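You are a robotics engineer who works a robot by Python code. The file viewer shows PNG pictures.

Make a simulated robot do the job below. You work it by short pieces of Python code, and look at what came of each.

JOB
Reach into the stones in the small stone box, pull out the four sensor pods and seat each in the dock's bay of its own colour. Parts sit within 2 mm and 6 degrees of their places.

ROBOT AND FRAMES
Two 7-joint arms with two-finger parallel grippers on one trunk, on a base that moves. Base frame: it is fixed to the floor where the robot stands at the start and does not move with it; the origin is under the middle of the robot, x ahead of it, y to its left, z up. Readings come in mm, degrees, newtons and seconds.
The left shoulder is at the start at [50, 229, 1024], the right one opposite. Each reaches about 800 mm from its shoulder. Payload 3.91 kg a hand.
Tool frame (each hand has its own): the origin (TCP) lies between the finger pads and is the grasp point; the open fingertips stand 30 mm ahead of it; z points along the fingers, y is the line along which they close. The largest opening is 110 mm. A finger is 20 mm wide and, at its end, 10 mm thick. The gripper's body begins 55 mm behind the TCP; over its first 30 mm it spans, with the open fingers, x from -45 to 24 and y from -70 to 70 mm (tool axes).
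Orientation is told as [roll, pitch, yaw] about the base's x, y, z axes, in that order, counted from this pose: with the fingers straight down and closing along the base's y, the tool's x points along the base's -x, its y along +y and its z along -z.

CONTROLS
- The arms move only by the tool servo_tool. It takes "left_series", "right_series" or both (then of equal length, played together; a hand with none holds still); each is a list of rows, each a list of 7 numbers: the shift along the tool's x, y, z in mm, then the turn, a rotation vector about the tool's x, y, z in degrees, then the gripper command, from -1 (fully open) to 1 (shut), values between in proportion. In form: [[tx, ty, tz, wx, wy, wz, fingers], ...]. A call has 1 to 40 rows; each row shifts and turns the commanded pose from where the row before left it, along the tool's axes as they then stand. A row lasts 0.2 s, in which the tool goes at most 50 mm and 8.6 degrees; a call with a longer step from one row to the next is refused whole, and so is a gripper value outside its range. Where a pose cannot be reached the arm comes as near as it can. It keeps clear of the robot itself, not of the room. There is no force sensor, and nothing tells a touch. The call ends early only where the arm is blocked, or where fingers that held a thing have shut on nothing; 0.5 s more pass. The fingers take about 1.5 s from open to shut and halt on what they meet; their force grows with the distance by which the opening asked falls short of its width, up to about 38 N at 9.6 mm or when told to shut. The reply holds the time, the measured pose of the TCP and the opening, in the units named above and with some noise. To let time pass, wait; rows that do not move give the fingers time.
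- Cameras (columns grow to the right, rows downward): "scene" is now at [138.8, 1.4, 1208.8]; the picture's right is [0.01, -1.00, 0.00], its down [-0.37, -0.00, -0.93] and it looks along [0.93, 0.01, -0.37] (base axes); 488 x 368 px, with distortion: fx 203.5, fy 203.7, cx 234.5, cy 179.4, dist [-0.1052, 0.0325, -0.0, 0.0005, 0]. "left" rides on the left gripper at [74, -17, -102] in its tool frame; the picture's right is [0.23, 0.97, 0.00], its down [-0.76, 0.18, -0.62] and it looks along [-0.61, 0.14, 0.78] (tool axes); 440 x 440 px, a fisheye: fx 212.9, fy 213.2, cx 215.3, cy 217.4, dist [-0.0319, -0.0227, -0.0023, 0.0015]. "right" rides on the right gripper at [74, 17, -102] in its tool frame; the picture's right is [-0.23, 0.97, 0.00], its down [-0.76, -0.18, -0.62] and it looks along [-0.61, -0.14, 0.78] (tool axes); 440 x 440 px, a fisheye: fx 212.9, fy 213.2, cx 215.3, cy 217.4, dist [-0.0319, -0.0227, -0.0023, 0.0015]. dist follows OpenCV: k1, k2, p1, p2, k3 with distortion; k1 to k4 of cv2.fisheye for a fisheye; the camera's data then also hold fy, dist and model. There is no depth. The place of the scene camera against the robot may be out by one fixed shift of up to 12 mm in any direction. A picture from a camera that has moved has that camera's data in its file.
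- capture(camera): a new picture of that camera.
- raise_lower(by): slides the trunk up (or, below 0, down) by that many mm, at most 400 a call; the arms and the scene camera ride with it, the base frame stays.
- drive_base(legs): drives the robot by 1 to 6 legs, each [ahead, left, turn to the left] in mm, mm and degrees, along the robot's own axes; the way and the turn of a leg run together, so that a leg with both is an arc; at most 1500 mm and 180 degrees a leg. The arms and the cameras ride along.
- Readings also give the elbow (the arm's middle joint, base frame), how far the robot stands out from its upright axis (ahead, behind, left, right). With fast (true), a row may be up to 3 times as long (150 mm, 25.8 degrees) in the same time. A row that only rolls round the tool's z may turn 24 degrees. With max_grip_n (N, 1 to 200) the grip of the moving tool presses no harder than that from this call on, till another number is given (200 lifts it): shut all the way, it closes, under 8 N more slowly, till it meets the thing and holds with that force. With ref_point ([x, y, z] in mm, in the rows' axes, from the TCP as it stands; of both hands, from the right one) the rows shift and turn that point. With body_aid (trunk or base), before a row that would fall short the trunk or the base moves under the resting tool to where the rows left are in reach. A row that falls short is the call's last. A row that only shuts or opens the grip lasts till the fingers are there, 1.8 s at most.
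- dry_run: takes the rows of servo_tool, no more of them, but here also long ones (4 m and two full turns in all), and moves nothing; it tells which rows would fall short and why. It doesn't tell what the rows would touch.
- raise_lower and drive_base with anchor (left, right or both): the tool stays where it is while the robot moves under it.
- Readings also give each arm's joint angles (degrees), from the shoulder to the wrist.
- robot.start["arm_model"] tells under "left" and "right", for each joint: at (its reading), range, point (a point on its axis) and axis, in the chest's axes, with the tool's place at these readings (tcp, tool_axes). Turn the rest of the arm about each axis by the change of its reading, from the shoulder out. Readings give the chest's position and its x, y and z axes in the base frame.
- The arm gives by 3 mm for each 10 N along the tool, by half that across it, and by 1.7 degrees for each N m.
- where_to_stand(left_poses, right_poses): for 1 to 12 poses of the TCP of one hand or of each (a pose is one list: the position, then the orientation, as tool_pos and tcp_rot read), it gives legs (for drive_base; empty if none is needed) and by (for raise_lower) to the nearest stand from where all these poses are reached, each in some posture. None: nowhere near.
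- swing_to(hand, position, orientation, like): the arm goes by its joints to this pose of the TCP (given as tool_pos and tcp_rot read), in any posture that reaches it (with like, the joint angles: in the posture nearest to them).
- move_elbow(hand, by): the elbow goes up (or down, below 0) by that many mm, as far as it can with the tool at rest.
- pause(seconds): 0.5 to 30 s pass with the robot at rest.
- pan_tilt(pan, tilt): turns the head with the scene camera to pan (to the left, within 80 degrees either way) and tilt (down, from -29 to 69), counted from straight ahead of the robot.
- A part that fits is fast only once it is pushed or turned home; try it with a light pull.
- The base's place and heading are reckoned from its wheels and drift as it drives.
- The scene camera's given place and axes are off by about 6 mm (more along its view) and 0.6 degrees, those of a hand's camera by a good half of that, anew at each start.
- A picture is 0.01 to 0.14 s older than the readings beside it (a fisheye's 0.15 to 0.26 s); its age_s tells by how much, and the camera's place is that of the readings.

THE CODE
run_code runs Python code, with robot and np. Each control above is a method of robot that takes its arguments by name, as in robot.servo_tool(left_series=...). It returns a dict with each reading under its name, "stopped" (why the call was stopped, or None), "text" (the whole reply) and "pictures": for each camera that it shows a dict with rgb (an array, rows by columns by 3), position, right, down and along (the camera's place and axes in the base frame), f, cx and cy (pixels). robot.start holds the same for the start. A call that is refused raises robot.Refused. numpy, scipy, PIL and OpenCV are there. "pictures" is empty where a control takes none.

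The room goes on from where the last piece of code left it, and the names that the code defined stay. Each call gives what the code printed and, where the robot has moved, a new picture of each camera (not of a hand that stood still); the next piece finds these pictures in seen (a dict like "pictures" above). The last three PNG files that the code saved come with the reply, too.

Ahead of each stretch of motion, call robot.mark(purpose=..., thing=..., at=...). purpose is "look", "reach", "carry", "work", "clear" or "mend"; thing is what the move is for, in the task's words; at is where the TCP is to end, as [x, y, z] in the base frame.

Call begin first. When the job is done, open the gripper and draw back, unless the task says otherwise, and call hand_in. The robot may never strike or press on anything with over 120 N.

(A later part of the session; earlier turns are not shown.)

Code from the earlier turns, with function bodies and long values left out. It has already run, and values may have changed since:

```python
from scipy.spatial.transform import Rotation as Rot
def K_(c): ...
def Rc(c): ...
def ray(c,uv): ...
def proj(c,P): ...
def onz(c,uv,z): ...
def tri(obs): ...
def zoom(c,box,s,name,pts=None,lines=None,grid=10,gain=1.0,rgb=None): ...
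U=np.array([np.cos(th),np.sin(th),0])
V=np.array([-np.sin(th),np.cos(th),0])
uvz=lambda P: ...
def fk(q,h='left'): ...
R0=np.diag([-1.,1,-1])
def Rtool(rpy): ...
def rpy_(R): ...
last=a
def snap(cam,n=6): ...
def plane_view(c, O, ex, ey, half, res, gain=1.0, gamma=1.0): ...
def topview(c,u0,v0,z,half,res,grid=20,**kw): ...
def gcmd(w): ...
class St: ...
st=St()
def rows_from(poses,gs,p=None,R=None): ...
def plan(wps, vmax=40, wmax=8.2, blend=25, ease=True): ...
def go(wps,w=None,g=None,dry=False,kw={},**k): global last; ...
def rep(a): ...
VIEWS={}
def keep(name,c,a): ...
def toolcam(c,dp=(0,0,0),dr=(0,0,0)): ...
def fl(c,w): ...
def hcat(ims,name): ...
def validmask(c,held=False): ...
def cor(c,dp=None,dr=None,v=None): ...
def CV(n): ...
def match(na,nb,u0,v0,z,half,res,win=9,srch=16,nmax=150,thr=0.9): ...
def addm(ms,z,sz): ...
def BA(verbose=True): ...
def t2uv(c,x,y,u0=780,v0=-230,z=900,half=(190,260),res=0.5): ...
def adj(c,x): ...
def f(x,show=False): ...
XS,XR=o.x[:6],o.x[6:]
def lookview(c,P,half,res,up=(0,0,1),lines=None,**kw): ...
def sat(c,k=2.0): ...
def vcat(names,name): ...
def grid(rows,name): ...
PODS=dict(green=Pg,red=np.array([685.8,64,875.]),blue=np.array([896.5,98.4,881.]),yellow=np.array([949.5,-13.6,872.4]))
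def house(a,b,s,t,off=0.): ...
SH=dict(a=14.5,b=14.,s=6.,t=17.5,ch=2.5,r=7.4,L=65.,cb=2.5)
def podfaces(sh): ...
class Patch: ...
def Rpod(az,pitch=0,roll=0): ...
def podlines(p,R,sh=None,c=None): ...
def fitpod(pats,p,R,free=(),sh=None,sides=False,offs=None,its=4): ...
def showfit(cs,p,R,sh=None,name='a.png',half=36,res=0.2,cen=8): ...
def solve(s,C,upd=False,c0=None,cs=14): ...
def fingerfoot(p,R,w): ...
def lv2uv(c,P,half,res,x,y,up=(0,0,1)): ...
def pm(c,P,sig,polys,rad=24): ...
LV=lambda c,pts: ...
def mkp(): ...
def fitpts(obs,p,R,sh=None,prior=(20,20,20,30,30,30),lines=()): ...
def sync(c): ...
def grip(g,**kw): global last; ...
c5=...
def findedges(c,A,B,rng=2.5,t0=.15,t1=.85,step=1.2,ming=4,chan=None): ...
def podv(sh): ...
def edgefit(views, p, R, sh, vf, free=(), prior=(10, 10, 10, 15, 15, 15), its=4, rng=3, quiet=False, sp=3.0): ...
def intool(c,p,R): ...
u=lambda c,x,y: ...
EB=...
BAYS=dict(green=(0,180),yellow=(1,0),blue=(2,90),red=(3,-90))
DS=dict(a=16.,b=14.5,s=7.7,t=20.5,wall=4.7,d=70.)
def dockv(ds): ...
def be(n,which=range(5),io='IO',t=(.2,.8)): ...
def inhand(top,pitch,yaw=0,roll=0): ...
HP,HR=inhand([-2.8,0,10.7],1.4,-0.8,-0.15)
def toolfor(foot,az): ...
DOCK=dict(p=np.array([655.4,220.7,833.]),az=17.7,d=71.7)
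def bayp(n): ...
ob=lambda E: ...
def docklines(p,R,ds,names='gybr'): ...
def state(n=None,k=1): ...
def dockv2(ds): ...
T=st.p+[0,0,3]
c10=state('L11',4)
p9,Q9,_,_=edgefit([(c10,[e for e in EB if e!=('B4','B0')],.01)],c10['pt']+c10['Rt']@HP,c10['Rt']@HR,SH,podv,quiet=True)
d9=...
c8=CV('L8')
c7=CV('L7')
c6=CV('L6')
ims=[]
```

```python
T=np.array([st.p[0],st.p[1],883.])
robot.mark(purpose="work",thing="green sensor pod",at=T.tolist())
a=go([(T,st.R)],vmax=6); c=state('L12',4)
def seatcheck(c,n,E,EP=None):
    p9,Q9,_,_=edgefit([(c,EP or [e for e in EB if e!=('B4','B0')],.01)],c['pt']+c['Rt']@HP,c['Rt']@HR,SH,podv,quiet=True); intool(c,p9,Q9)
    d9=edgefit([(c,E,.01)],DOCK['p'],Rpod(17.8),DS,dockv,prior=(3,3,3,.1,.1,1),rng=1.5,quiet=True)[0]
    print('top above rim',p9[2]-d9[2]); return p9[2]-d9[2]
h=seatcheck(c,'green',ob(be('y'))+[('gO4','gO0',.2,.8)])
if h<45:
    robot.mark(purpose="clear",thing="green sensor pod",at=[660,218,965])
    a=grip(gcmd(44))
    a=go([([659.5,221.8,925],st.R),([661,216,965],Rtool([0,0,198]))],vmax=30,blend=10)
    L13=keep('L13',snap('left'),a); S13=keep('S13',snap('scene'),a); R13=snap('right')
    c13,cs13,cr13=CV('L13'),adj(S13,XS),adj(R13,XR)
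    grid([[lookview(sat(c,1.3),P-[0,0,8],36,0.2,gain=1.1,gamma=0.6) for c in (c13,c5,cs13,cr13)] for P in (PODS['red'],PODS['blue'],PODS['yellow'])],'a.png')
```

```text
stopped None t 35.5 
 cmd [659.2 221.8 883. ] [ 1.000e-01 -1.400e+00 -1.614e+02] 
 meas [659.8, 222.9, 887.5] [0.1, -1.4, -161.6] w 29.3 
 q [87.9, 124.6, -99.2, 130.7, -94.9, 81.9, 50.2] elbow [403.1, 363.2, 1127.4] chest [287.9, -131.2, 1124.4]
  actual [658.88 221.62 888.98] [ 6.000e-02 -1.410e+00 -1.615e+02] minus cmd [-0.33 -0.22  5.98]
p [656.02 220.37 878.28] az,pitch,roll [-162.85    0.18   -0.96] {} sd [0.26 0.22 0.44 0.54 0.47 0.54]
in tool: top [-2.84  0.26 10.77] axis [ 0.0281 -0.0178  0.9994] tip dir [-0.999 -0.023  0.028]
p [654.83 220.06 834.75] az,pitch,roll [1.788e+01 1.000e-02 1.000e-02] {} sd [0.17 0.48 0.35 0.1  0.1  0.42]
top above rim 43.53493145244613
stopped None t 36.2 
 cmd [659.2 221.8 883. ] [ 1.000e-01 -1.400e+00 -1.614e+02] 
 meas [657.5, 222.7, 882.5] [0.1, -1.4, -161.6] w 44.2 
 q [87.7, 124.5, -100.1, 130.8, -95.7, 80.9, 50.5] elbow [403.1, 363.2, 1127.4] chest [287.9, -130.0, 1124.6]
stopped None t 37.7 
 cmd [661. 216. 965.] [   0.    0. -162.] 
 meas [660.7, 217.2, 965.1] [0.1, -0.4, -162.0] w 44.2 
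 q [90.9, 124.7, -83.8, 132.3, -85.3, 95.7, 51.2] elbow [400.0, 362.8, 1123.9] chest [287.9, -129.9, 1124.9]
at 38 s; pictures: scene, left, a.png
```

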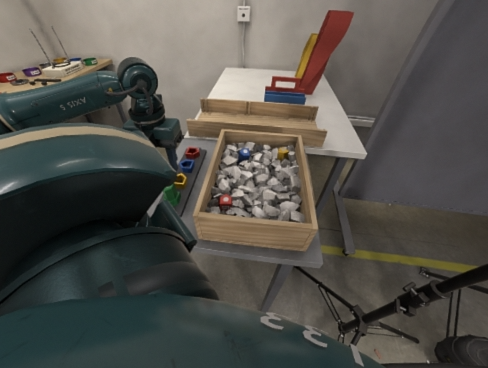

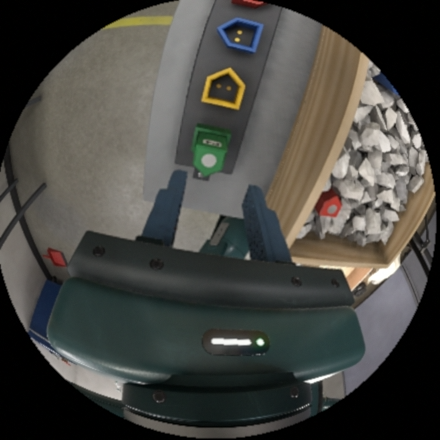

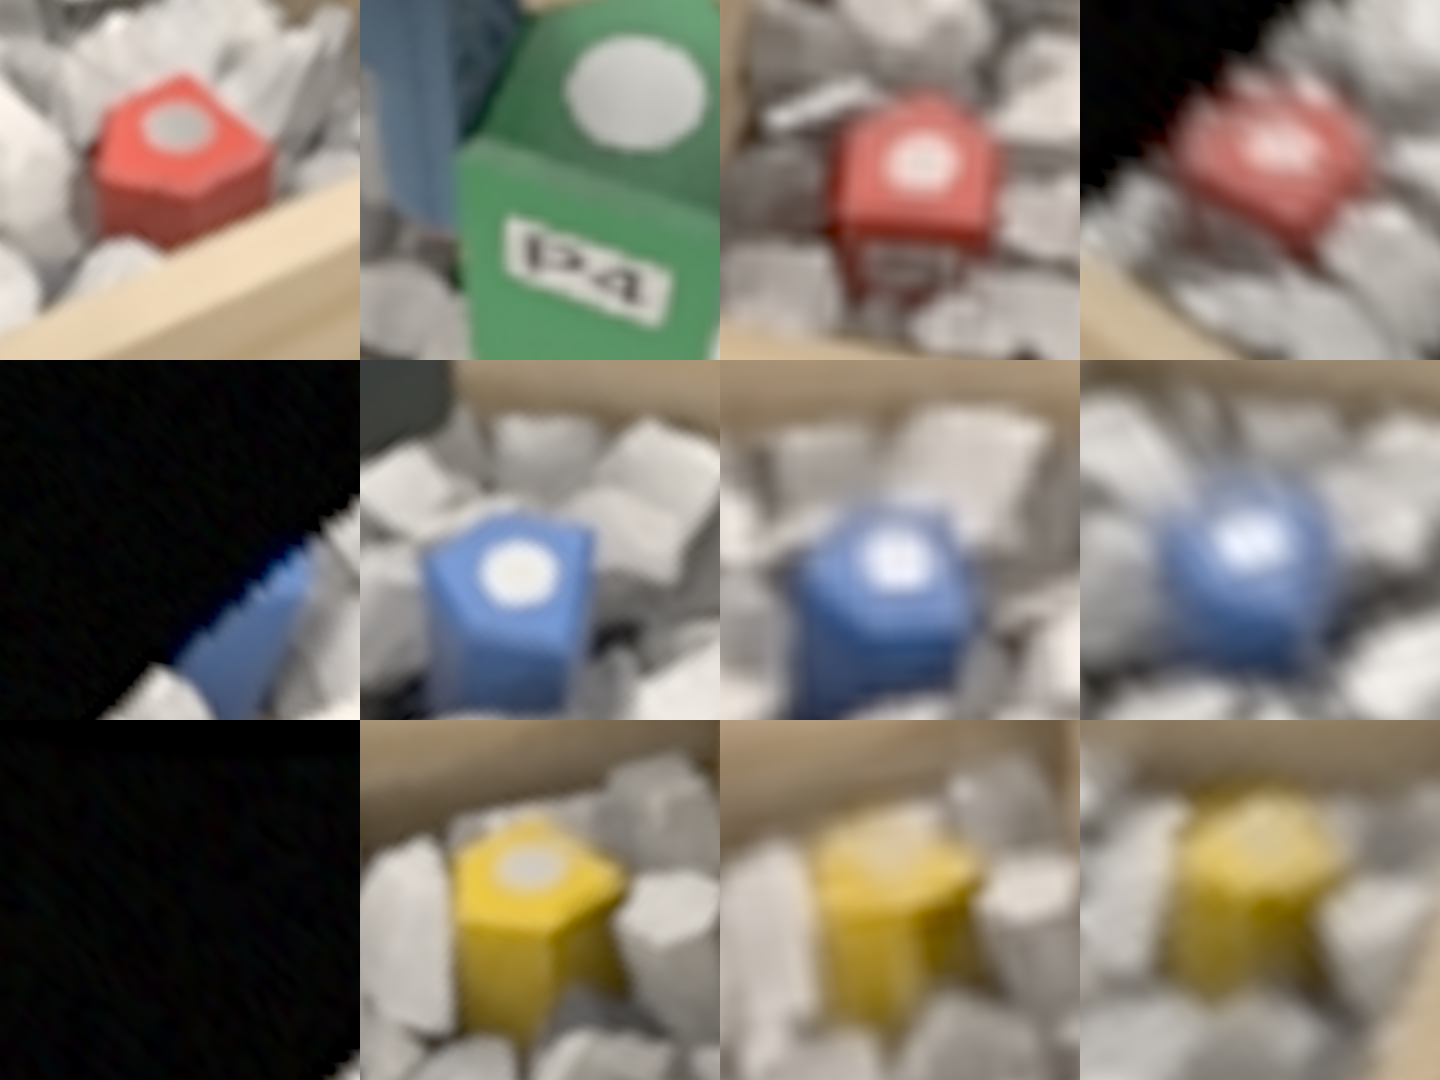

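```python
SH.update(b=14.8,s=5.9,t=17.8,dh=1.5)
def bayp(n):
    k,an=BAYS[n]; az=DOCK['az']+an; return DOCK['p']+Rpod(DOCK['az'])@[k*DOCK['d'],0,0],az
DOCK.update(p=np.array([655.0,220.4,834.6]),d=71.3)
def pod(s,p,R,sh,upd=False,sides=True):
    C=[s.cov(F@R.T+p) for F in podfaces(sh)]
    n=R[:,2]; pd=p+n*sh['dh']; t=((pd-s.c['position'])@n)/(s.d@n); rr=np.linalg.norm(s.c['position']+s.d*t[...,None]-pd,axis=2)
    D=np.clip(.5+(sh['r']-rr)/abs(t)*s.k,0,1)*C[0]; C[0]=C[0]-D
    v=podv(sh); Lb=s.cov(np.array([v['L%d'%i] for i in range(4)])@R.T+p); C[10]=C[10]-Lb
    if upd and sides is not True:
        d=float(sides); F=podfaces(sh)[6:]; F=[np.c_[f[:,:2],np.minimum(f[:,2],-d)] for f in F]
        S=s.down(sum(s.cov(f@R.T+p) for f in F)); s.m=getattr(s,'m0',1.)*(S<0.08)
    return s.solve(C+[D,Lb],upd)
Patch.pod=pod
Pr,e=tri([(c,lv2uv(c,PODS['red']-[0,0,8],36,.2,*xy)) for c,xy in ((c13,(180,128)),(cs13,(202,162)),(cr13,(200,148)))]); print(Pr,e)
cs=[c13,c6,cs13,cr13]
pr,Rr,_,of=fitpod([Patch(c,Pr,24,sig=sg) for c,sg in zip(cs,(.9,.9,.6,.8))],Pr-[0,0,1.5],Rpod(24,-5),offs=[.4,.7,1,1.5],sides=12); print(of.round(1))
showfit(cs,pr,Rr)
```

```text
[685.97204127  59.29773314 877.52139114] [array([ 0.9, -0.3]), array([-0.1, -0.5]), array([-0.5, -0.7])]
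p [686.3  60.8 877.3] az,pitch,roll [25.5 -3.7 -1.1] {} sd [0.3 0.4 0.4 0.3 0.4 0.4] cost 190.9
[[-0.1  0.1  0. ]
 [ 0.2  0.7 -0.1]
 [-0.9 -1.7 -0.8]
 [ 2.5 -0.5  1.3]]
at 38 s; pictures: a.png
```

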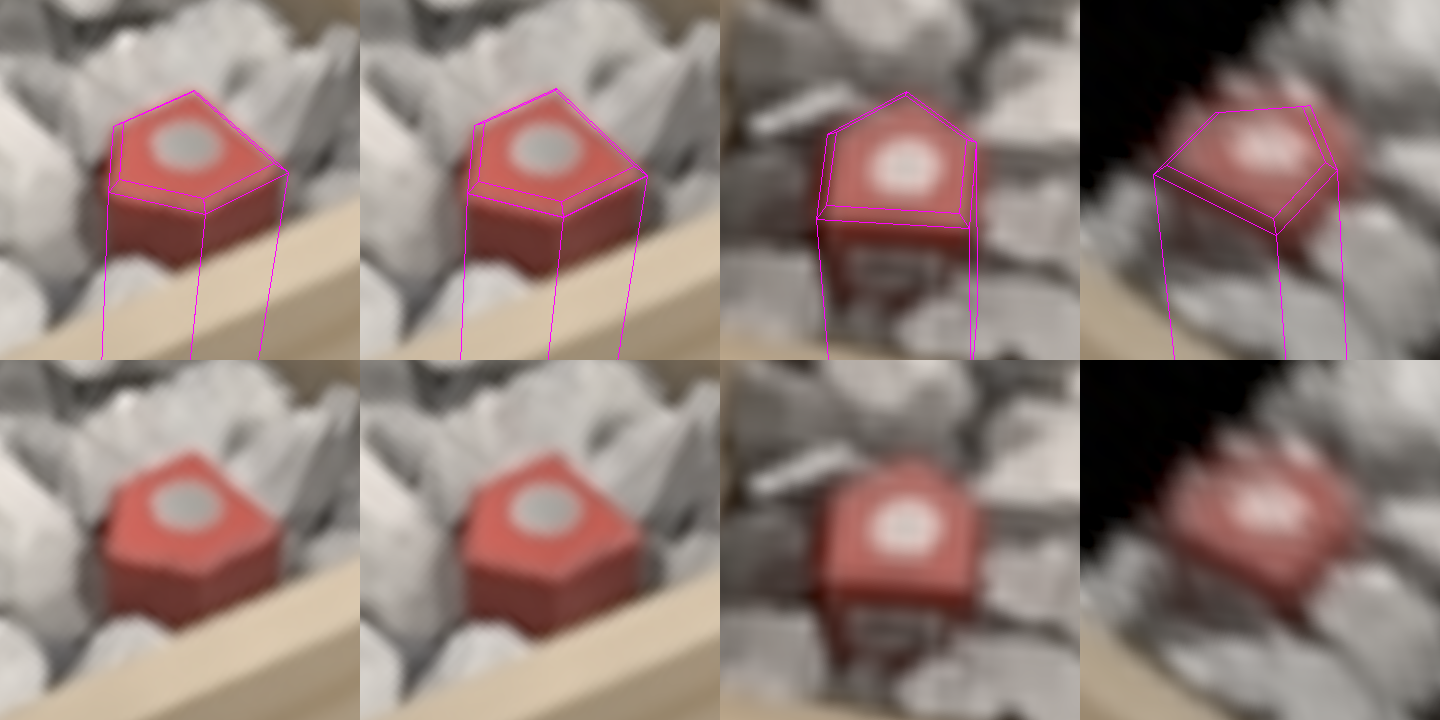

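```python
FLIP=Rpod(180)
def graspfor(p,R,flip,h=9): return p+R@[-4,0,h], R@(FLIP if flip else np.eye(3))@R0
G,Rt=graspfor(pr,Rr,True); pre=G+Rr[:,2]*42
robot.mark(purpose="reach",thing="red sensor pod",at=pre.tolist())
a=go([([pre[0]-2,pre[1]+5,968],Rt),(pre,Rt)],w=42,vmax=35,blend=25)
def look(tag,held=False,n=5):
    global cl,csn,crn
    robot.capture(camera='left')
    S=keep('S'+tag,snap('scene',n),last); R_=snap('right',3); L=keep('L'+tag,snap('left',n),last); L['held']=held
    cl,csn,crn=CV('L'+tag),adj(S,XS),adj(R_,XR); print('  actual',cl['pt'].round(2),rpy_(cl['Rt']).round(2),'minus cmd',(cl['pt']-st.p).round(2))
look('14')
def fmask(c):
    m=validmask(dict(c,held=False)); return m
def patchL(c,P):
    pa=Patch(c,P,24,sig=.9); pa.m0=fmask(c)[pa.y0:pa.y1,pa.x0:pa.x1]; return pa
pr2,Rr2,_,of=fitpod([patchL(cl,pr),Patch(c13,pr,24,sig=.9)],pr,Rr,offs=[.01,1],sides=12); print(of.round(1))
G,Rt=graspfor(pr2,Rr2,True)
hcat([lookview(cl,pr2,45,0.13,gamma=.65,lines=podlines(pr2,Rr2,None,cl)+fingerfoot(G,Rt,41)+fingerfoot(G+Rr2[:,2]*20,Rt,41)),lookview(cl,pr2,45,0.13,gamma=.65)],'a.png')
```

```text
stopped None t 39.7 
 cmd [679.3  58.5 927.9] [   1.1    3.7 -154.5] 
 meas [678.9, 58.3, 927.7] [1.1, 3.2, -154.6] w 41.4 
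 q [82.9, 94.5, -85.0, 141.9, -94.6, 87.7, 98.4] elbow [563.3, 337.8, 1127.3] chest [287.9, -129.6, 1123.3]
  actual [680.88  58.46 927.81] [   0.97    3.22 -154.6 ] minus cmd [ 1.56 -0.07 -0.13]
p [685.9  58.5 873. ] az,pitch,roll [25.2 -4.4 -1.2] {} sd [0.2 0.2 0.5 0.3 0.4 0.3] cost 217.2
[[-0.   0.  -0. ]
 [-0.1  0.3  2.4]]
at 40 s; pictures: scene, left, a.png
```

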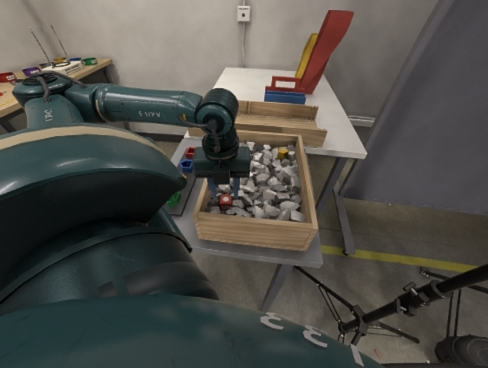

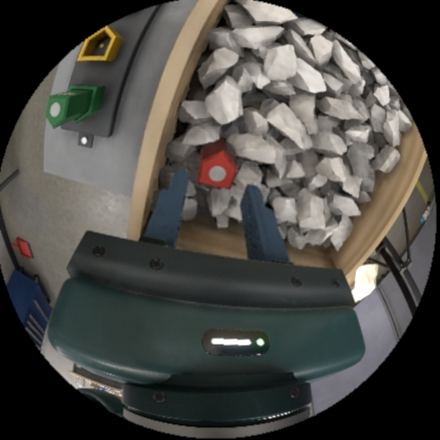

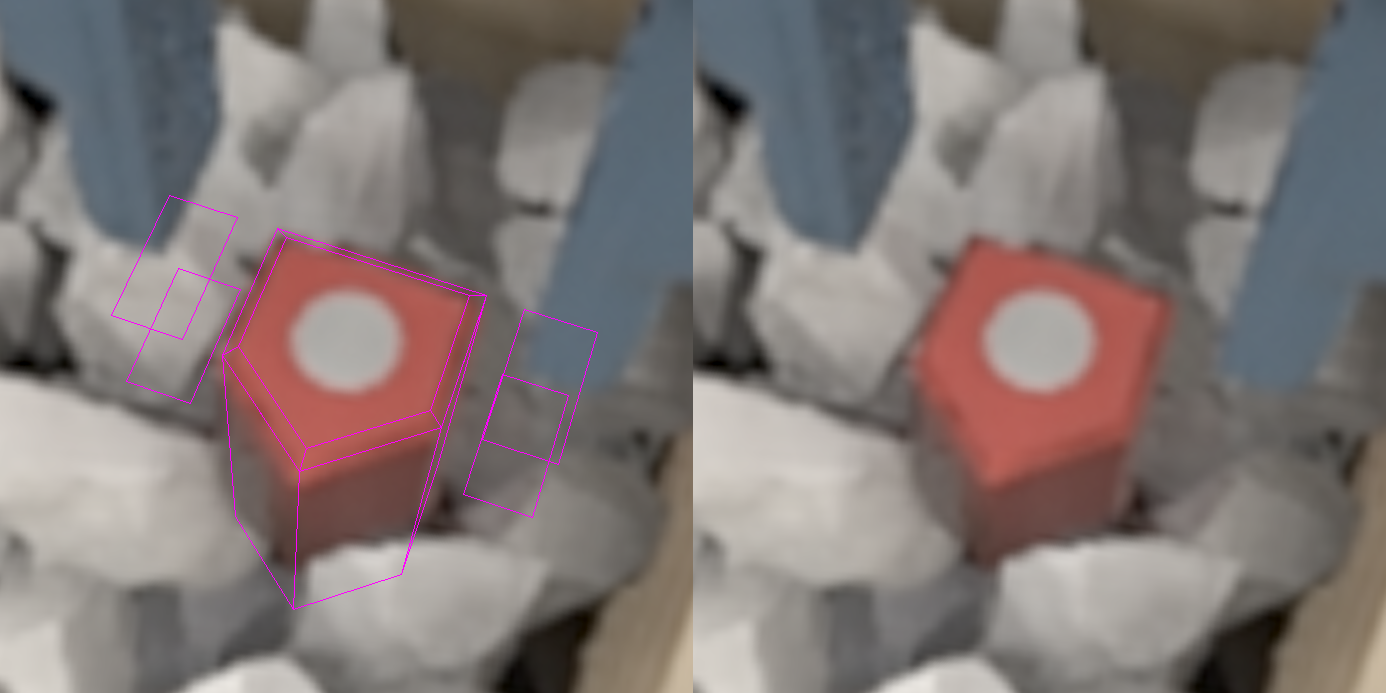

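```python
SH.update(dh=0.3,dx=-1.4)
def pod(s,p,R,sh,upd=False,sides=True):
    C=[s.cov(F@R.T+p) for F in podfaces(sh)]
    n=R[:,2]; pd=p+n*sh['dh']+R[:,0]*sh['dx']; t=((pd-s.c['position'])@n)/(s.d@n); rr=np.linalg.norm(s.c['position']+s.d*t[...,None]-pd,axis=2)
    D=np.clip(.5+(sh['r']-rr)/abs(t)*s.k,0,1)*C[0]; C[0]=C[0]-D
    v=podv(sh); Lb=s.cov(np.array([v['L%d'%i] for i in range(4)])@R.T+p); C[10]=C[10]-Lb
    if upd and sides is not True:
        d=float(sides); F=podfaces(sh)[6:]; F=[np.c_[f[:,:2],np.minimum(f[:,2],-d)] for f in F]
        S=s.down(sum(s.cov(f@R.T+p) for f in F)); s.m=getattr(s,'m0',1.)*(S<0.08)
    return s.solve(C+[D,Lb],upd)
Patch.pod=pod
pr2,Rr2,sh_,of=fitpod([patchL(cl,pr),Patch(c13,pr,24,sig=.9),Patch(cs13,pr,24,sig=.6)],pr,Rr,offs=[.01,1,1.5],sides=12,free=('dx','dh')); print(of.round(1))
def depthat(ca,uv,cbs,zs=np.arange(835,890,1.),half=9):
    out=[]
    for z in zs:
        P=onz(ca,uv,z); A=plane_view(ca,P,-V,U,half,.7).mean(2); sc=[]
        for cb in cbs:
            B=plane_view(cb,P,-V,U,half,.7).mean(2); sc.append(np.corrcoef(A.ravel(),B.ravel())[0,1])
        out.append(sc)
    out=np.array(out); return [(float(zs[out[:,i].argmax()]),round(float(out[:,i].max()),2)) for i in range(len(cbs))]
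for xy in ((160,320),(190,350),(520,430)): print(xy,depthat(cl,lv2uv(cl,np.array([685.9,58.5,873.]),45,.13,*xy),[c13,cs13],half=13))
G,Rt=graspfor(pr2,Rr2,True)
hcat([lookview(c,pr2,40,0.16,gamma=.8,lines=podlines(pr2,Rr2,None,c)+fingerfoot(G,Rt,41)) for c in (cl,csn,c13)],'a.png')
```

```text
p [687.5  59.2 873.9] az,pitch,roll [24.4 -0.6  0.9] {'dx': np.float64(-2.12), 'dh': np.float64(0.14)} sd [0.2 0.1 0.4 0.4 0.5 0.3 0.1 0.2] cost 208.0
[[-0.  -0.  -0. ]
 [-0.5  0.1  2.2]
 [ 0.6  0.9  1.3]]
(160, 320) [(870.0, 0.56), (865.0, 0.74)]
(190, 350) [(872.0, 0.7), (866.0, 0.72)]
(520, 430) [(871.0, 0.47), (871.0, 0.38)]
at 40 s; pictures: a.png
```

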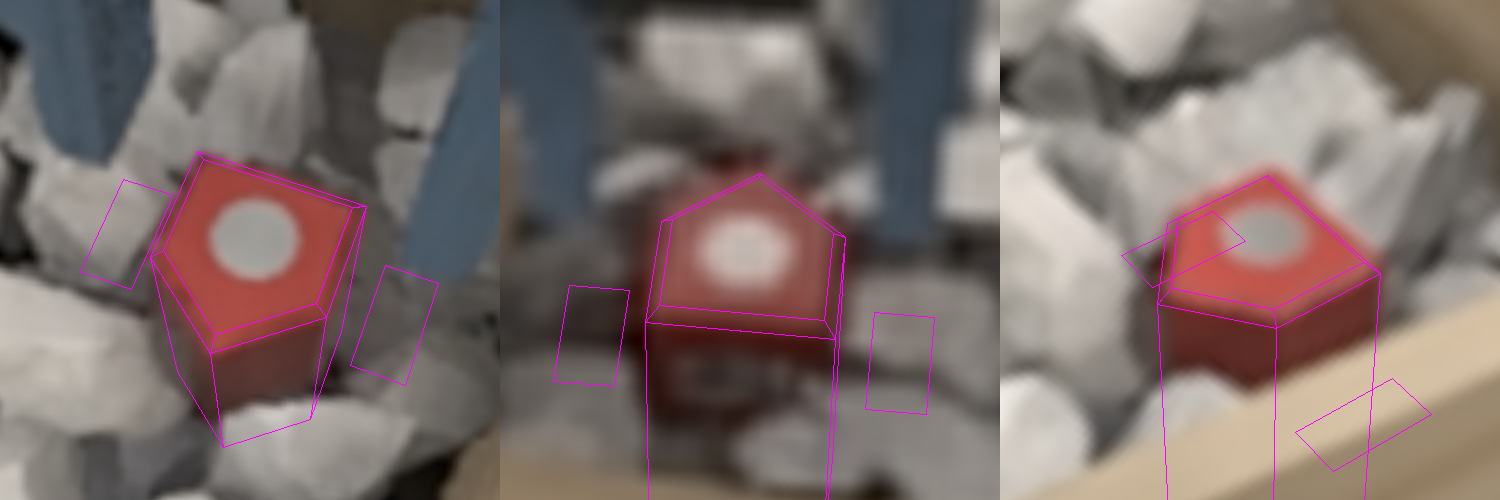

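```python
SH.update(dx=-1.9,dh=0.2)
pr3=onz(cl,proj(cl,pr2),876.); Rr3=Rpod(24.8,-1.5,0)
G,Rt=graspfor(pr3,Rr3,True,10); sync(VIEWS['L14'])
robot.mark(purpose="reach",thing="red sensor pod",at=G.tolist())
a=go([(G+Rr3[:,2]*26,Rt),(G,Rt)],vmax=9,blend=6)
look('15')
hcat([lookview(c,pr3,45,0.13,gamma=.65) for c in (cl,csn)],'a.png')
```

```text
sync: actual-cmd [ 1.56 -0.07 -0.13] [-0.09  0.48 -0.1 ]
stopped None t 41.4 
 cmd [684.2  58.  885.9] [   0.     1.5 -155.2] 
 meas [683.6, 58.5, 888.1] [0.2, 2.0, -155.0] w 41.0 
 q [77.3, 92.4, -89.3, 139.3, -100.9, 82.0, 98.2] elbow [572.2, 332.0, 1122.1] chest [287.9, -129.7, 1123.4]
  actual [683.71  56.78 888.11] [ 5.0000e-02  2.2300e+00 -1.5503e+02] minus cmd [-0.5  -1.21  2.22]
at 47 s; pictures: scene, left, a.png
```

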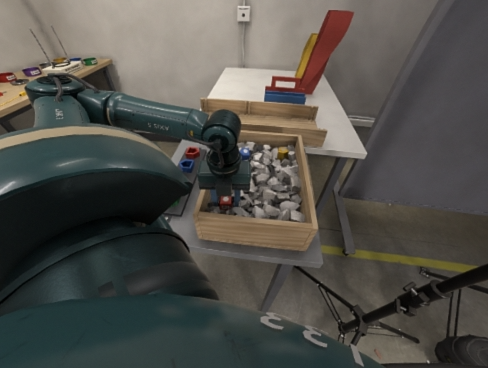

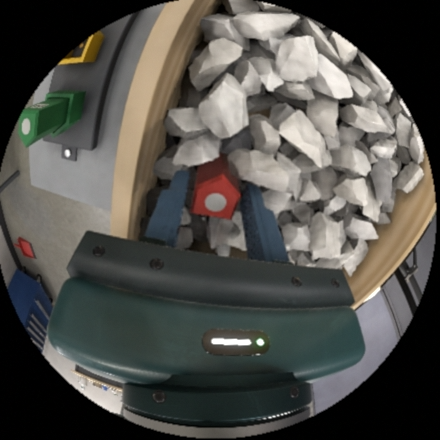

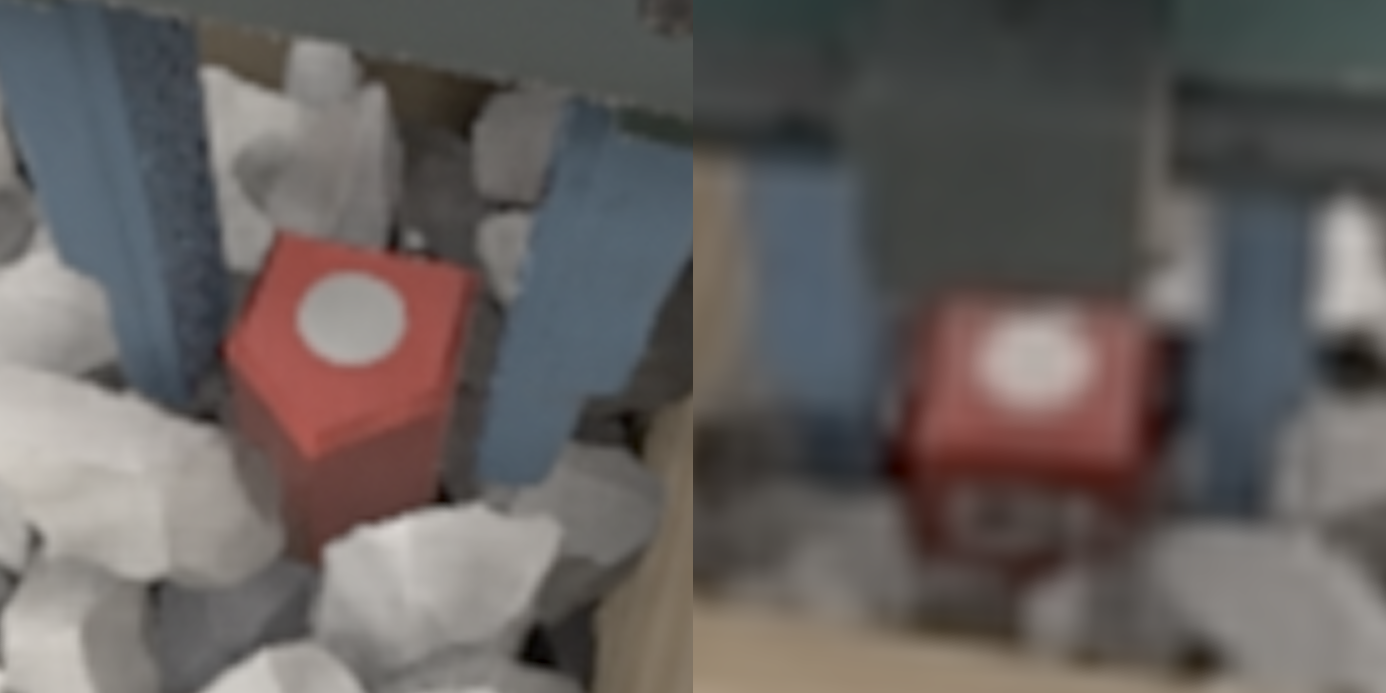

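```python
robot.mark(purpose="reach",thing="red sensor pod",at=G.tolist())
a=grip(1.0)
if 27<a['left_gripper_width']<31.5:
    up=G+[8,4,112]
    robot.mark(purpose="work",thing="red sensor pod",at=up.tolist())
    a=go([(G+Rr3[:,2]*55,Rt),(up,Rtool([0,0,198]))],vmax=15,blend=15)
    look('16',True)
    Pm=cl['pt']+cl['Rt']@[0,0,35]
    hcat([lookview(c,Pm,(40,55),0.16,gamma=.7) for c in (cl,csn,crn)],'a.png')
```

```text
stopped None t 48.8 
 cmd [684.2  58.  885.9] [   0.     1.5 -155.2] 
 meas [682.2, 57.9, 886.3] [0.1, 1.7, -155.0] w 29.3 
 q [77.2, 92.5, -89.4, 139.2, -100.7, 81.8, 97.9] elbow [568.0, 332.9, 1125.0] chest [287.9, -129.6, 1123.3]
stopped None t 51.4 
 cmd [692.2  62.  997.9] [   0.    0. -162.] 
 meas [690.2, 62.3, 998.2] [0.2, 0.1, -162.0] w 29.3 
 q [88.3, 92.3, -73.0, 135.9, -79.0, 100.3, 88.1] elbow [570.5, 332.6, 1128.9] chest [288.0, -129.5, 1123.3]
  actual [690.2   61.01 998.87] [ 2.3000e-01  1.6000e-01 -1.6195e+02] minus cmd [-2.01 -0.98  0.97]
at 51 s; pictures: scene, left, a.png
```

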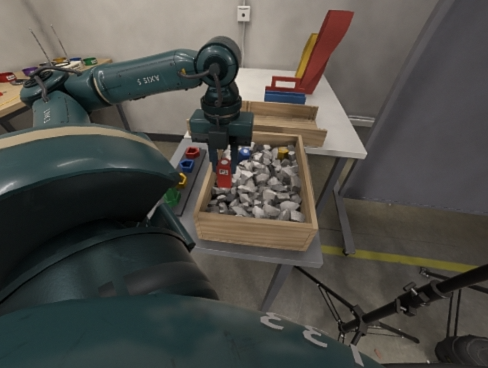

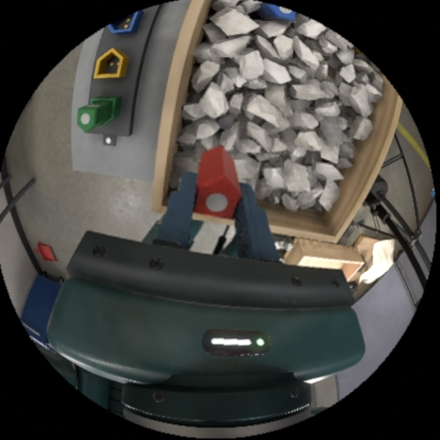

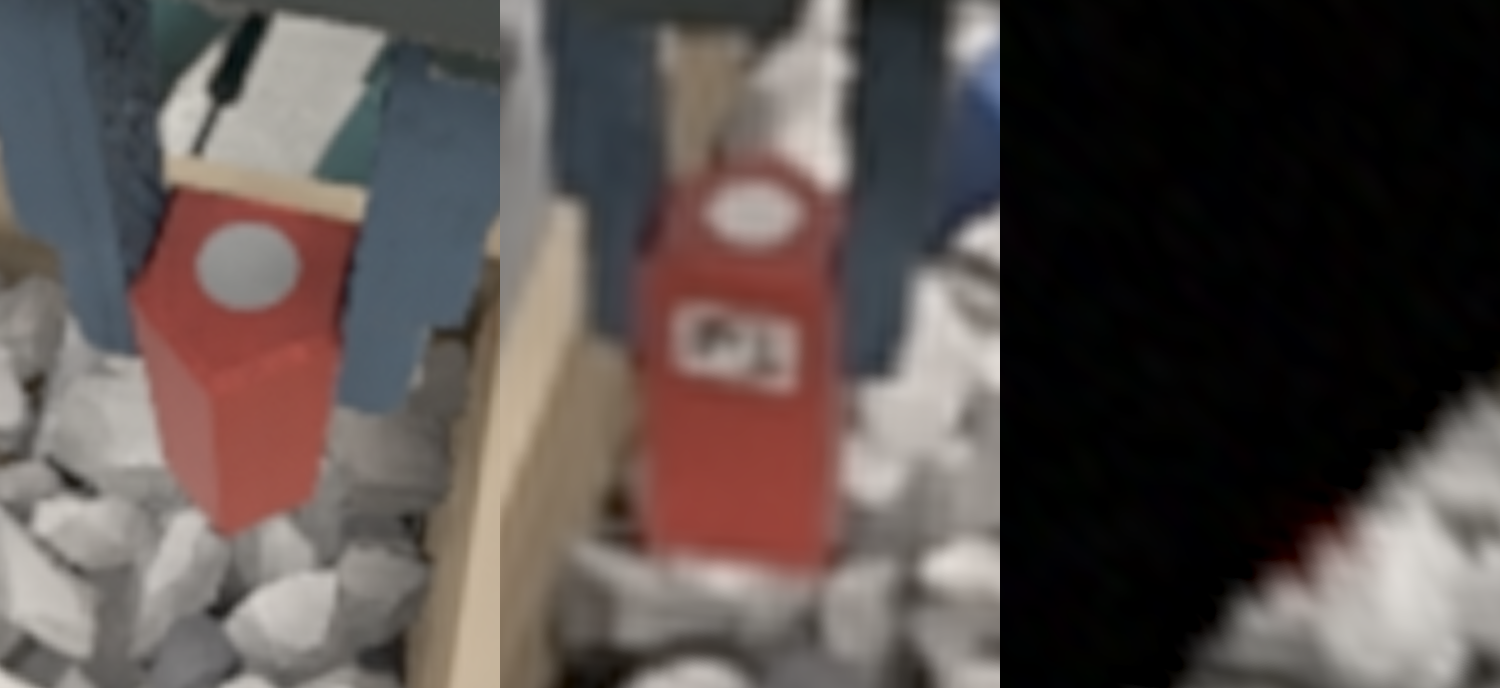

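```python
RC=(1,-.5,-.5)
def ET(ch): return [('S1','B1',.15,.9,ch),('S3','B3',.15,.9,ch),('B1','B2',.15,.85,ch),('B2','B3',.15,.85,ch),('S4','S0',.15,.85,ch),('S2','B2'),('S1','S2')]
u=lambda c,x,y: lv2uv(c,Pm,(40,55),.16,x,y); v=podv(SH)
p0,Q0=fitpts([(cl,v['S1'],u(cl,131,300),.5),(cl,v['S3'],u(cl,338,345),.5),(cl,v['B2'],u(cl,224,538),.5),(cl,v['B3'],u(cl,312,497),.5),(cl,v['S2'],u(cl,213,392),.5),(cl,(-1.9,0,0),u(cl,248,266),.5)],cl['pt']-[0,0,10],cl['Rt']@R0@FLIP)
p1,Q1,_,of=edgefit([(cl,ET(RC),.01)],p0,Q0,SH,podv,rng=2); intool(cl,p1,Q1)
p1,Q1,_,of=edgefit([(cl,ET(RC),.01),(csn,[('B4','B0',.15,.85,RC),('S4','B4',.4,.9,RC),('S1','B1',.4,.9,RC),('L0','L1'),('L2','L3')],1.5)],p0,Q0,SH,podv,rng=2); HP,HR=intool(cl,p1,Q1)
showfit([cl,csn],p1,Q1,SH,half=(38,45),res=.15,cen=28)
bp,baz=bayp('red'); T,Rt=toolfor(bp+[0,0,70],baz); print(T,rpy_(Rt))
go([([760,180,1012],Rtool([0,0,155])),(T,Rt)],dry=True,blend=60)
```

```text
p [691.3  60.5 983.8] [18.4  0.4 -0.2] sd [0.7 0.5 1.5 0.4 0.5 0.8] res [-0.5  0.5 -0.1  1.1  0.5  0.2 -0.4 -0.2  0.2 -0.9  0.3 -0.7]
p [693.29  61.96 987.59] az,pitch,roll [17.57  1.17 -0.33] {} sd [0.35 0.38 0.64 0.29 0.29 0.52]
   0:S1-B1 -0.10/0.22 0:S3-B3 -0.01/0.12 0:B1-B2 0.10/0.18 0:B2-B3 -0.00/0.11 0:S4-S0 0.01/0.44 0:S2-B2 0.05/0.16 0:S1-S2 -0.01/0.19 
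   offs [[0.0, 0.0, 0.0]]
in tool: top [ 3.2   0.02 11.29] axis [-0.0233  0.0016  0.9997] tip dir [1.    0.008 0.023]
p [693.43  62.05 987.85] az,pitch,roll [17.7   1.25 -0.38] {} sd [0.31 0.34 0.57 0.28 0.27 0.51]
   0:S1-B1 -0.21/0.22 0:S3-B3 -0.01/0.12 0:B1-B2 0.12/0.17 0:B2-B3 -0.00/0.10 0:S4-S0 -0.12/0.42 0:S2-B2 0.05/0.17 0:S1-S2 -0.06/0.18 1:B4-B0 -0.00/0.07 1:S4-B4 -0.18/0.05 1:S1-B1 0.92/0.01 1:L0-L1 0.38/0.40 1:L2-L3 0.74/0.61 
   offs [[-0.0, -0.0, -0.0], [0.7, 0.6, 0.6]]
in tool: top [ 3.37 -0.03 11.02] axis [-0.0246  0.0025  0.9997] tip dir [1.    0.006 0.025]
[857.47223693 289.22511477 981.42880907] [ -0.14128854   1.41160211 108.14340502]
13 rows every row is in reach
at 51 s; pictures: scene, a.png
```

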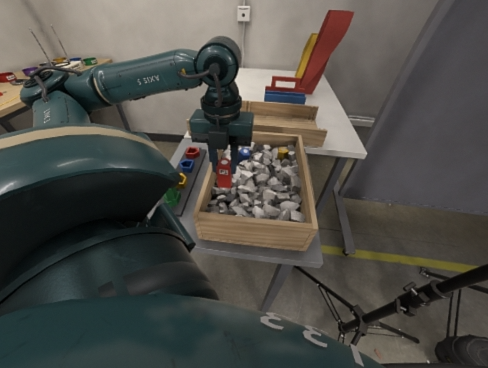

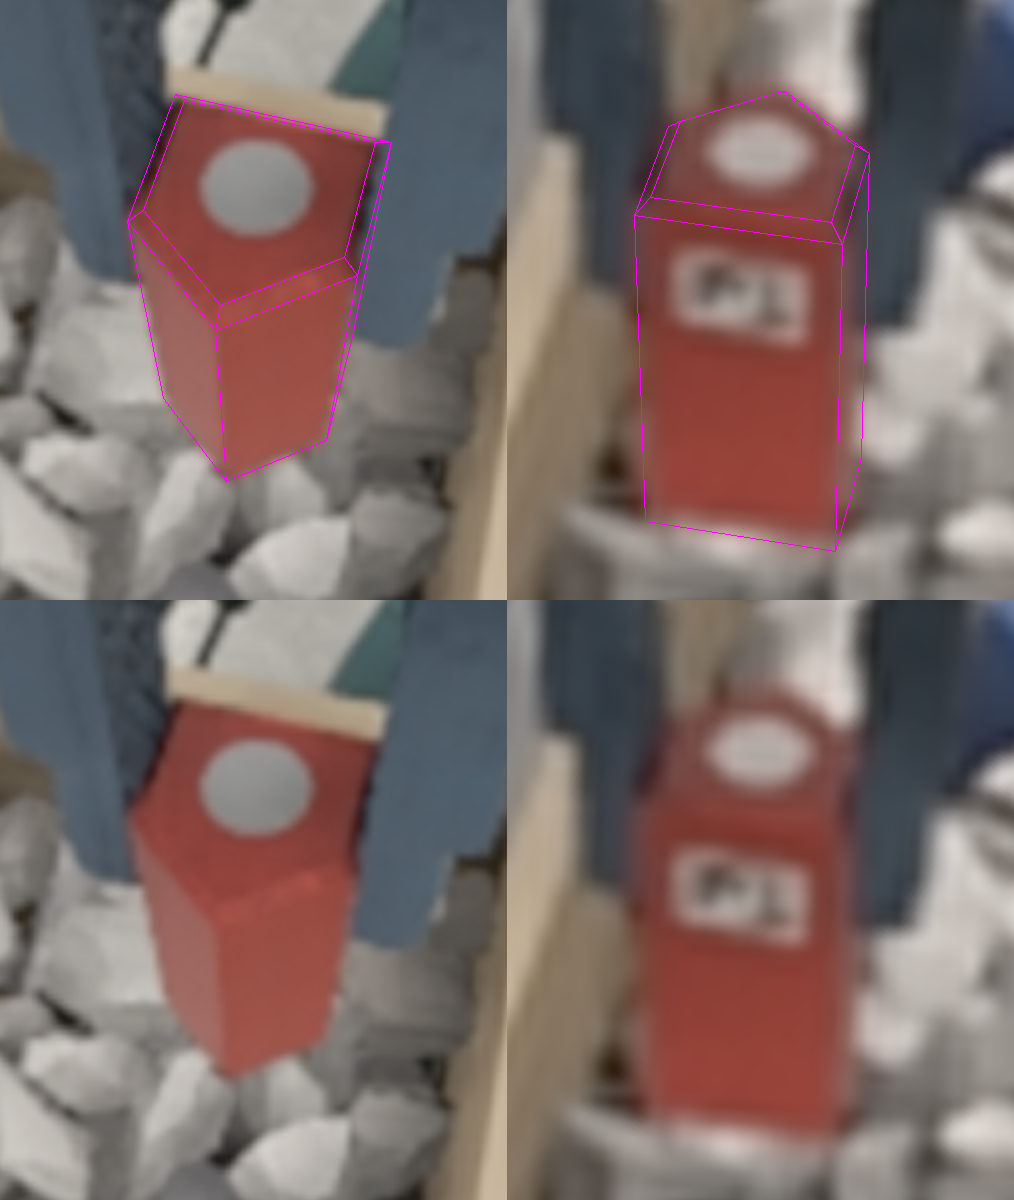

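```python
sync(VIEWS['L16'])
T2,Rt=toolfor(bp+[0,0,10],baz)
robot.mark(purpose="carry",thing="red sensor pod",at=T2.tolist())
a=go([([770,185,1015],Rtool([0,0,152])),(T+[0,0,10],Rt),(T2,Rt)],blend=45,vmax=35)
look('17',True)
def over(n,lines=True,d=None):
    pw,Rw=cl['pt']+cl['Rt']@HP,cl['Rt']@HR; bp,_=bayp(n)
    grid([[lookview(c,bp+[0,0,10],(45,40),0.13,gamma=.7,lines=L and docklines(DOCK['p'] if d is None else d,Rpod(DOCK['az']),DS)+podlines(pw,Rw,SH,c)) for c in (cl,csn)] for L in (True,None)],'a.png')
over('red')
```

```text
sync: actual-cmd [-2.01 -0.98  0.97] [-0.17 -0.22  0.05]
stopped None t 55.2 
 cmd [857.5 289.2 921.4] [-1.000e-01  1.400e+00  1.081e+02] 
 meas [856.9, 292.0, 921.3] [0.0, 1.0, 108.2] w 29.3 
 q [81.0, 95.0, -84.1, 82.0, -88.0, 86.6, -59.5] elbow [559.9, 338.0, 1126.1] chest [288.7, -130.4, 1122.6]
  actual [856.91 290.26 921.63] [-4.0000e-02  9.8000e-01  1.0817e+02] minus cmd [-0.56  1.04  0.2 ]
at 55 s; pictures: scene, left, a.png
```

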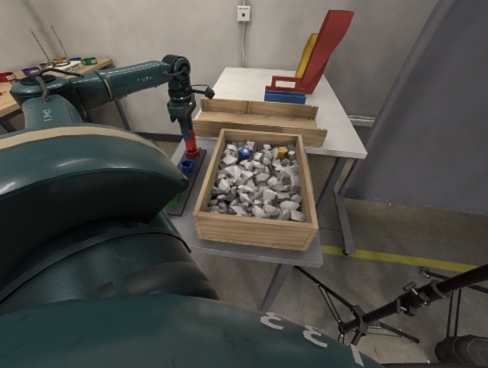

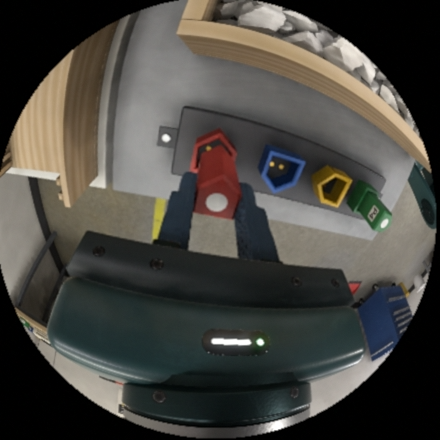

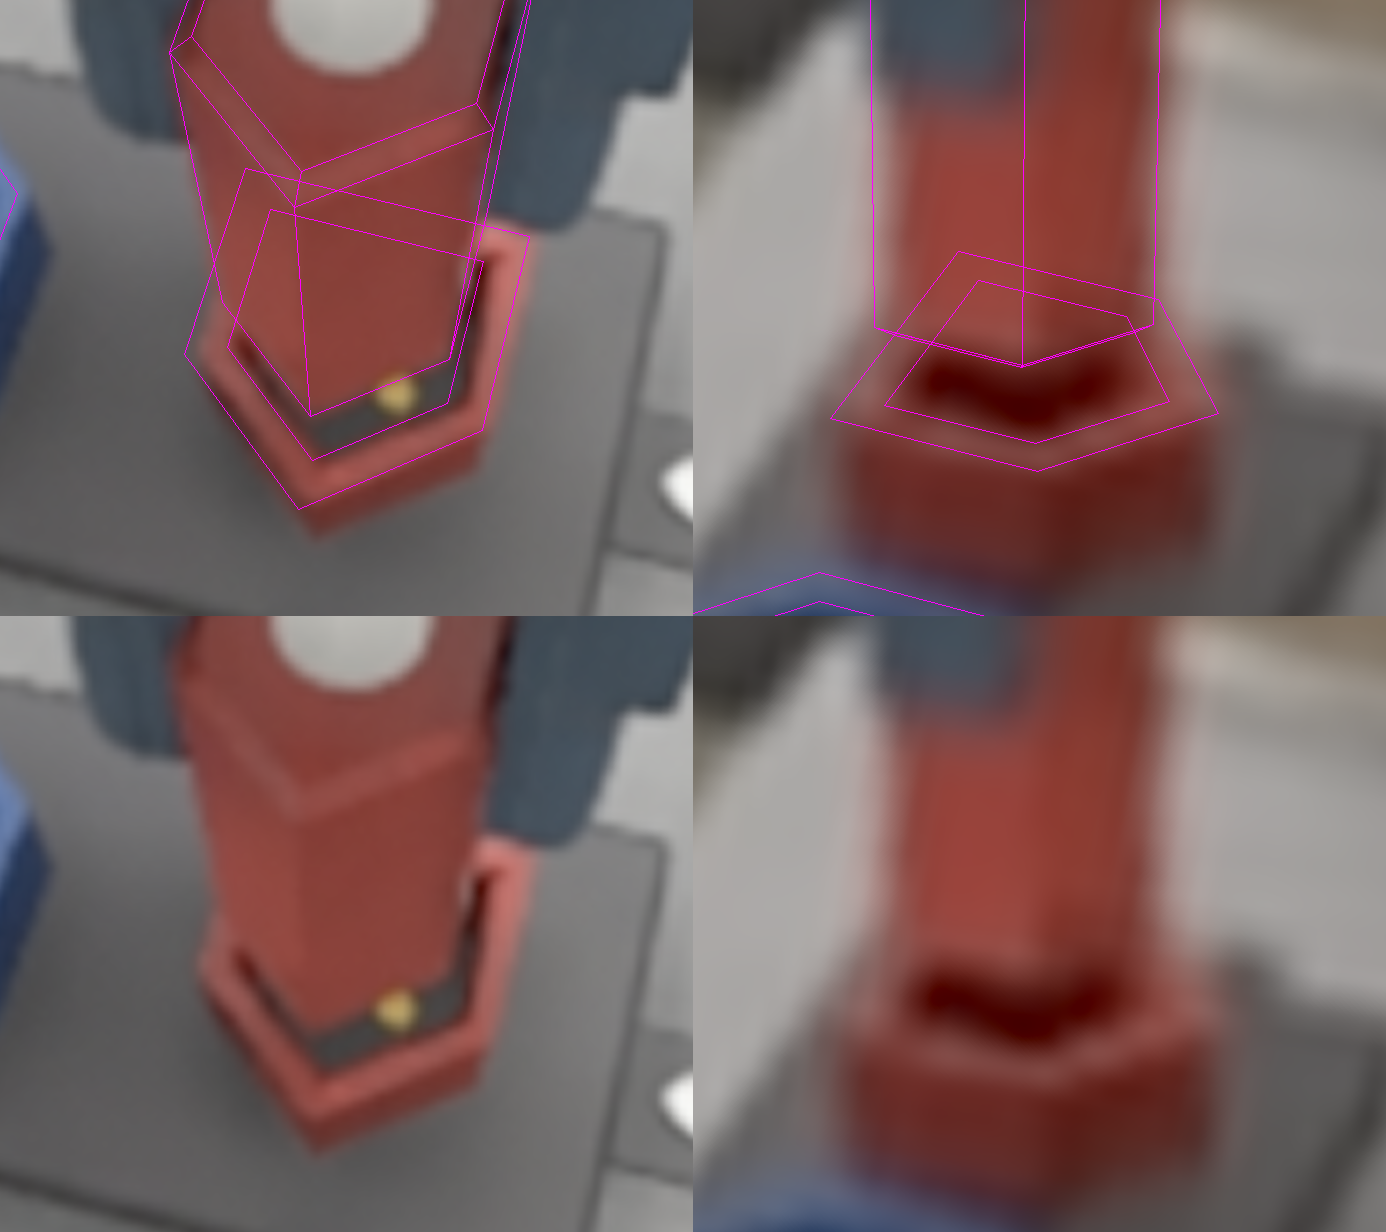

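```python
def offset(n,E,EP):
    global HP,HR,BP,BAZ
    k,an=BAYS[n]; ds=dict(DS,d=DOCK['d'])
    d,Rd,_,_=edgefit([(cl,E,.01)],DOCK['p'],Rpod(DOCK['az']),ds,dockv,prior=(3,3,1.5,.15,.15,.5),rng=2)
    p,Q,_,_=edgefit([(cl,EP,.01)],cl['pt']+cl['Rt']@HP,cl['Rt']@HR,SH,podv,prior=(1,1,.5,.5,.5,.5),rng=1.5); HP,HR=intool(cl,p,Q)
    BP=d+Rd@[k*ds['d'],0,0]; BAZ=Rot.from_matrix(Rd).as_euler('ZYX',degrees=True)[0]+an
    print('bay',BP.round(2),round(BAZ,2),'foot in bay frame',(Rpod(BAZ).T@(p-Q[:,2]*SH['L']-BP)).round(2))
    grid([[lookview(c,BP+[0,0,10],(45,40),0.13,gamma=.7,lines=docklines(d,Rd,ds)+podlines(p,Q,SH,c)) for c in (cl,csn)]],'a.png')
ER=be('r',(1,2,3))+be('b')+ob(be('y'))
offset('red',ER,ET(RC))
```

```text
p [656.35 221.82 834.92] az,pitch,roll [17.77  0.14 -0.03] {} sd [0.17 0.25 0.33 0.15 0.13 0.1 ]
   0:rI1-rI2 1.46/0.12 0:rI2-rI3 1.10/0.18 0:rI3-rI4 1.17/0.43 0:rO1-rO2 -0.16/1.06 0:rO2-rO3 -0.24/0.12 0:rO3-rO4 -0.14/0.12 0:bI0-bI1 0.55/0.33 0:bI1-bI2 0.10/0.23 0:bI2-bI3 -0.74/0.11 0:bI3-bI4 -0.89/0.08 0:bI4-bI0 0.63/0.11 0:bO0-bO1 -0.19/0.14 0:bO1-bO2 -0.05/0.07 0:bO2-bO3 0.03/0.08 0:bO3-bO4 -0.04/0.04 0:bO4-bO0 -0.38/0.11 0:yO0-yO1 -0.24/0.27 0:yO1-yO2 -0.17/0.06 0:yO2-yO3 -0.09/0.07 0:yO3-yO4 -0.15/0.11 0:yO4-yO0 0.26/0.07 
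   offs [[0.0, 0.0, 0.0]]
p [858.   286.78 910.84] az,pitch,roll [-72.22   0.35   0.09] {} sd [0.25 0.21 0.37 0.23 0.22 0.36]
   0:S1-B1 0.05/0.18 0:S3-B3 0.10/0.41 0:B1-B2 -0.09/0.08 0:B2-B3 0.10/0.20 0:S4-S0 0.10/0.24 0:S2-B2 0.01/0.15 0:S1-S2 -0.00/0.26 
   offs [[-0.0, -0.0, 0.0]]
in tool: top [ 3.46  0.06 10.85] axis [-2.340e-02 -9.000e-04  9.997e-01] tip dir [1.    0.007 0.023]
bay [860.04 287.11 834.4 ] -72.23 foot in bay frame [-0.72 -1.94 10.55]
at 55 s; pictures: a.png
```

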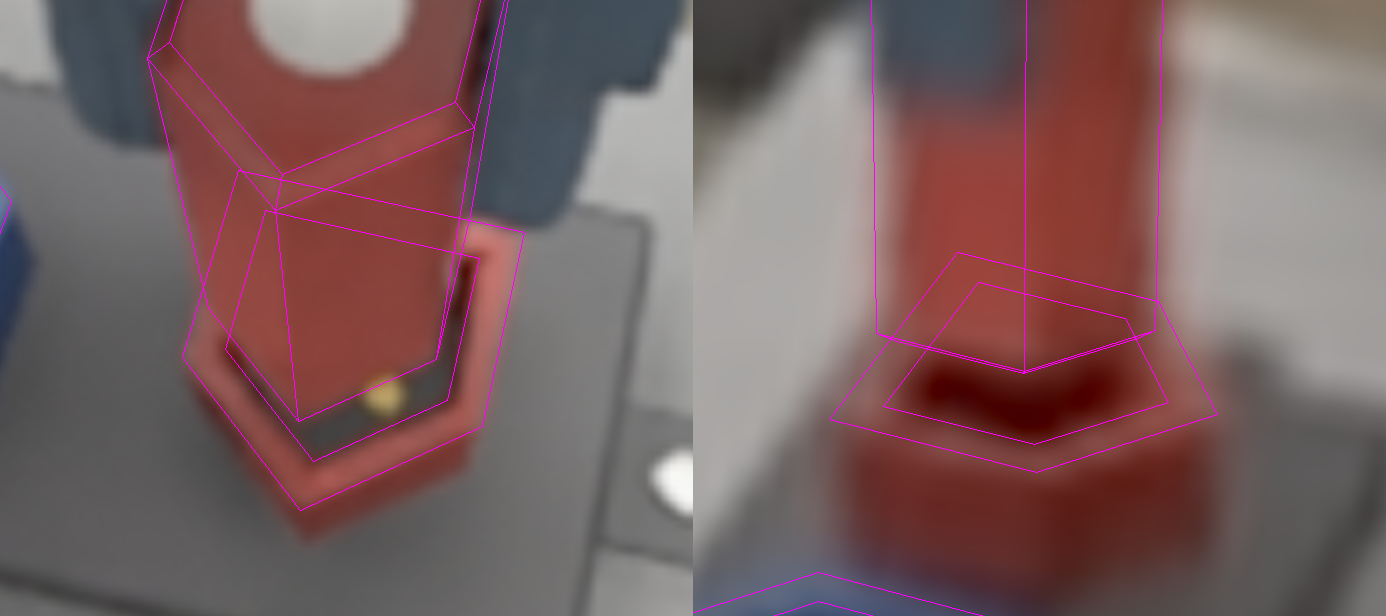

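```python
def insert(n,tag):
    sync(VIEWS['L'+tag])
    T1,Rt=toolfor(BP+[0,0,5],BAZ); T2,_=toolfor(BP+[0,0,-7],BAZ); T3,_=toolfor(BP+[0,0,-27],BAZ)
    robot.mark(purpose="carry",thing=n+" sensor pod",at=T3.tolist())
    a=go([(T1,Rt),(T2,Rt)],vmax=5,blend=1); c=state()
    if (c['pt'][2]+a['left_tool_pos'][2])/2-T2[2]<2 and not a['stopped']:
        robot.mark(purpose="work",thing=n+" sensor pod",at=T3.tolist())
        a=go([(T3,Rt)],vmax=6)
insert('red','17')
look('18',True)
h=seatcheck(cl,'red',ob(ER),[('S4','S0',.15,.85,RC),('S2','B2',.1,.6),('S1','S2'),('S2','S3'),('S1','B1',.1,.4,RC),('S3','B3',.1,.4,RC)])
over('red')
```

```text
sync: actual-cmd [-0.56  1.04  0.2 ] [0.38 0.23 0.02]
stopped None t 56.9 
 cmd [858.9 290.7 904.1] [  0.    1.3 108.2] 
 meas [858.2, 291.8, 904.1] [-0.1, 1.6, 108.2] w 29.3 
 q [79.4, 94.7, -85.7, 81.2, -86.9, 83.1, -60.1] elbow [559.5, 336.3, 1125.6] chest [288.7, -130.4, 1122.6]
  actual [858.74 291.17 905.47] [ -0.12   1.5  108.26] minus cmd [-0.2   0.51  1.41]
stopped None t 58.9 
 cmd [858.9 290.7 884.1] [  0.    1.3 108.2] 
 meas [858.3, 290.7, 888.3] [-0.2, 1.7, 108.2] w 29.3 
 q [77.6, 94.3, -87.1, 80.7, -86.1, 79.8, -60.4] elbow [561.0, 335.5, 1125.9] chest [287.8, -130.2, 1124.2]
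  actual [859.07 291.42 888.9 ] [ -0.26   1.68 108.27] minus cmd [0.12 0.77 4.84]
p [860.51 287.44 878.71] az,pitch,roll [-71.93  -0.7    0.11] {} sd [0.21 0.25 0.59 0.43 0.68 0.64]
in tool: top [ 3.94 -0.07 10.31] axis [-0.017   0.0027  0.9999] tip dir [1.    0.004 0.017]
p [656.86 222.08 834.62] az,pitch,roll [ 1.789e+01  6.000e-02 -1.000e-02] {} sd [0.17 0.22 0.27 0.1  0.09 0.08]
top above rim 44.084976166419324
at 59 s; pictures: scene, left, a.png
```

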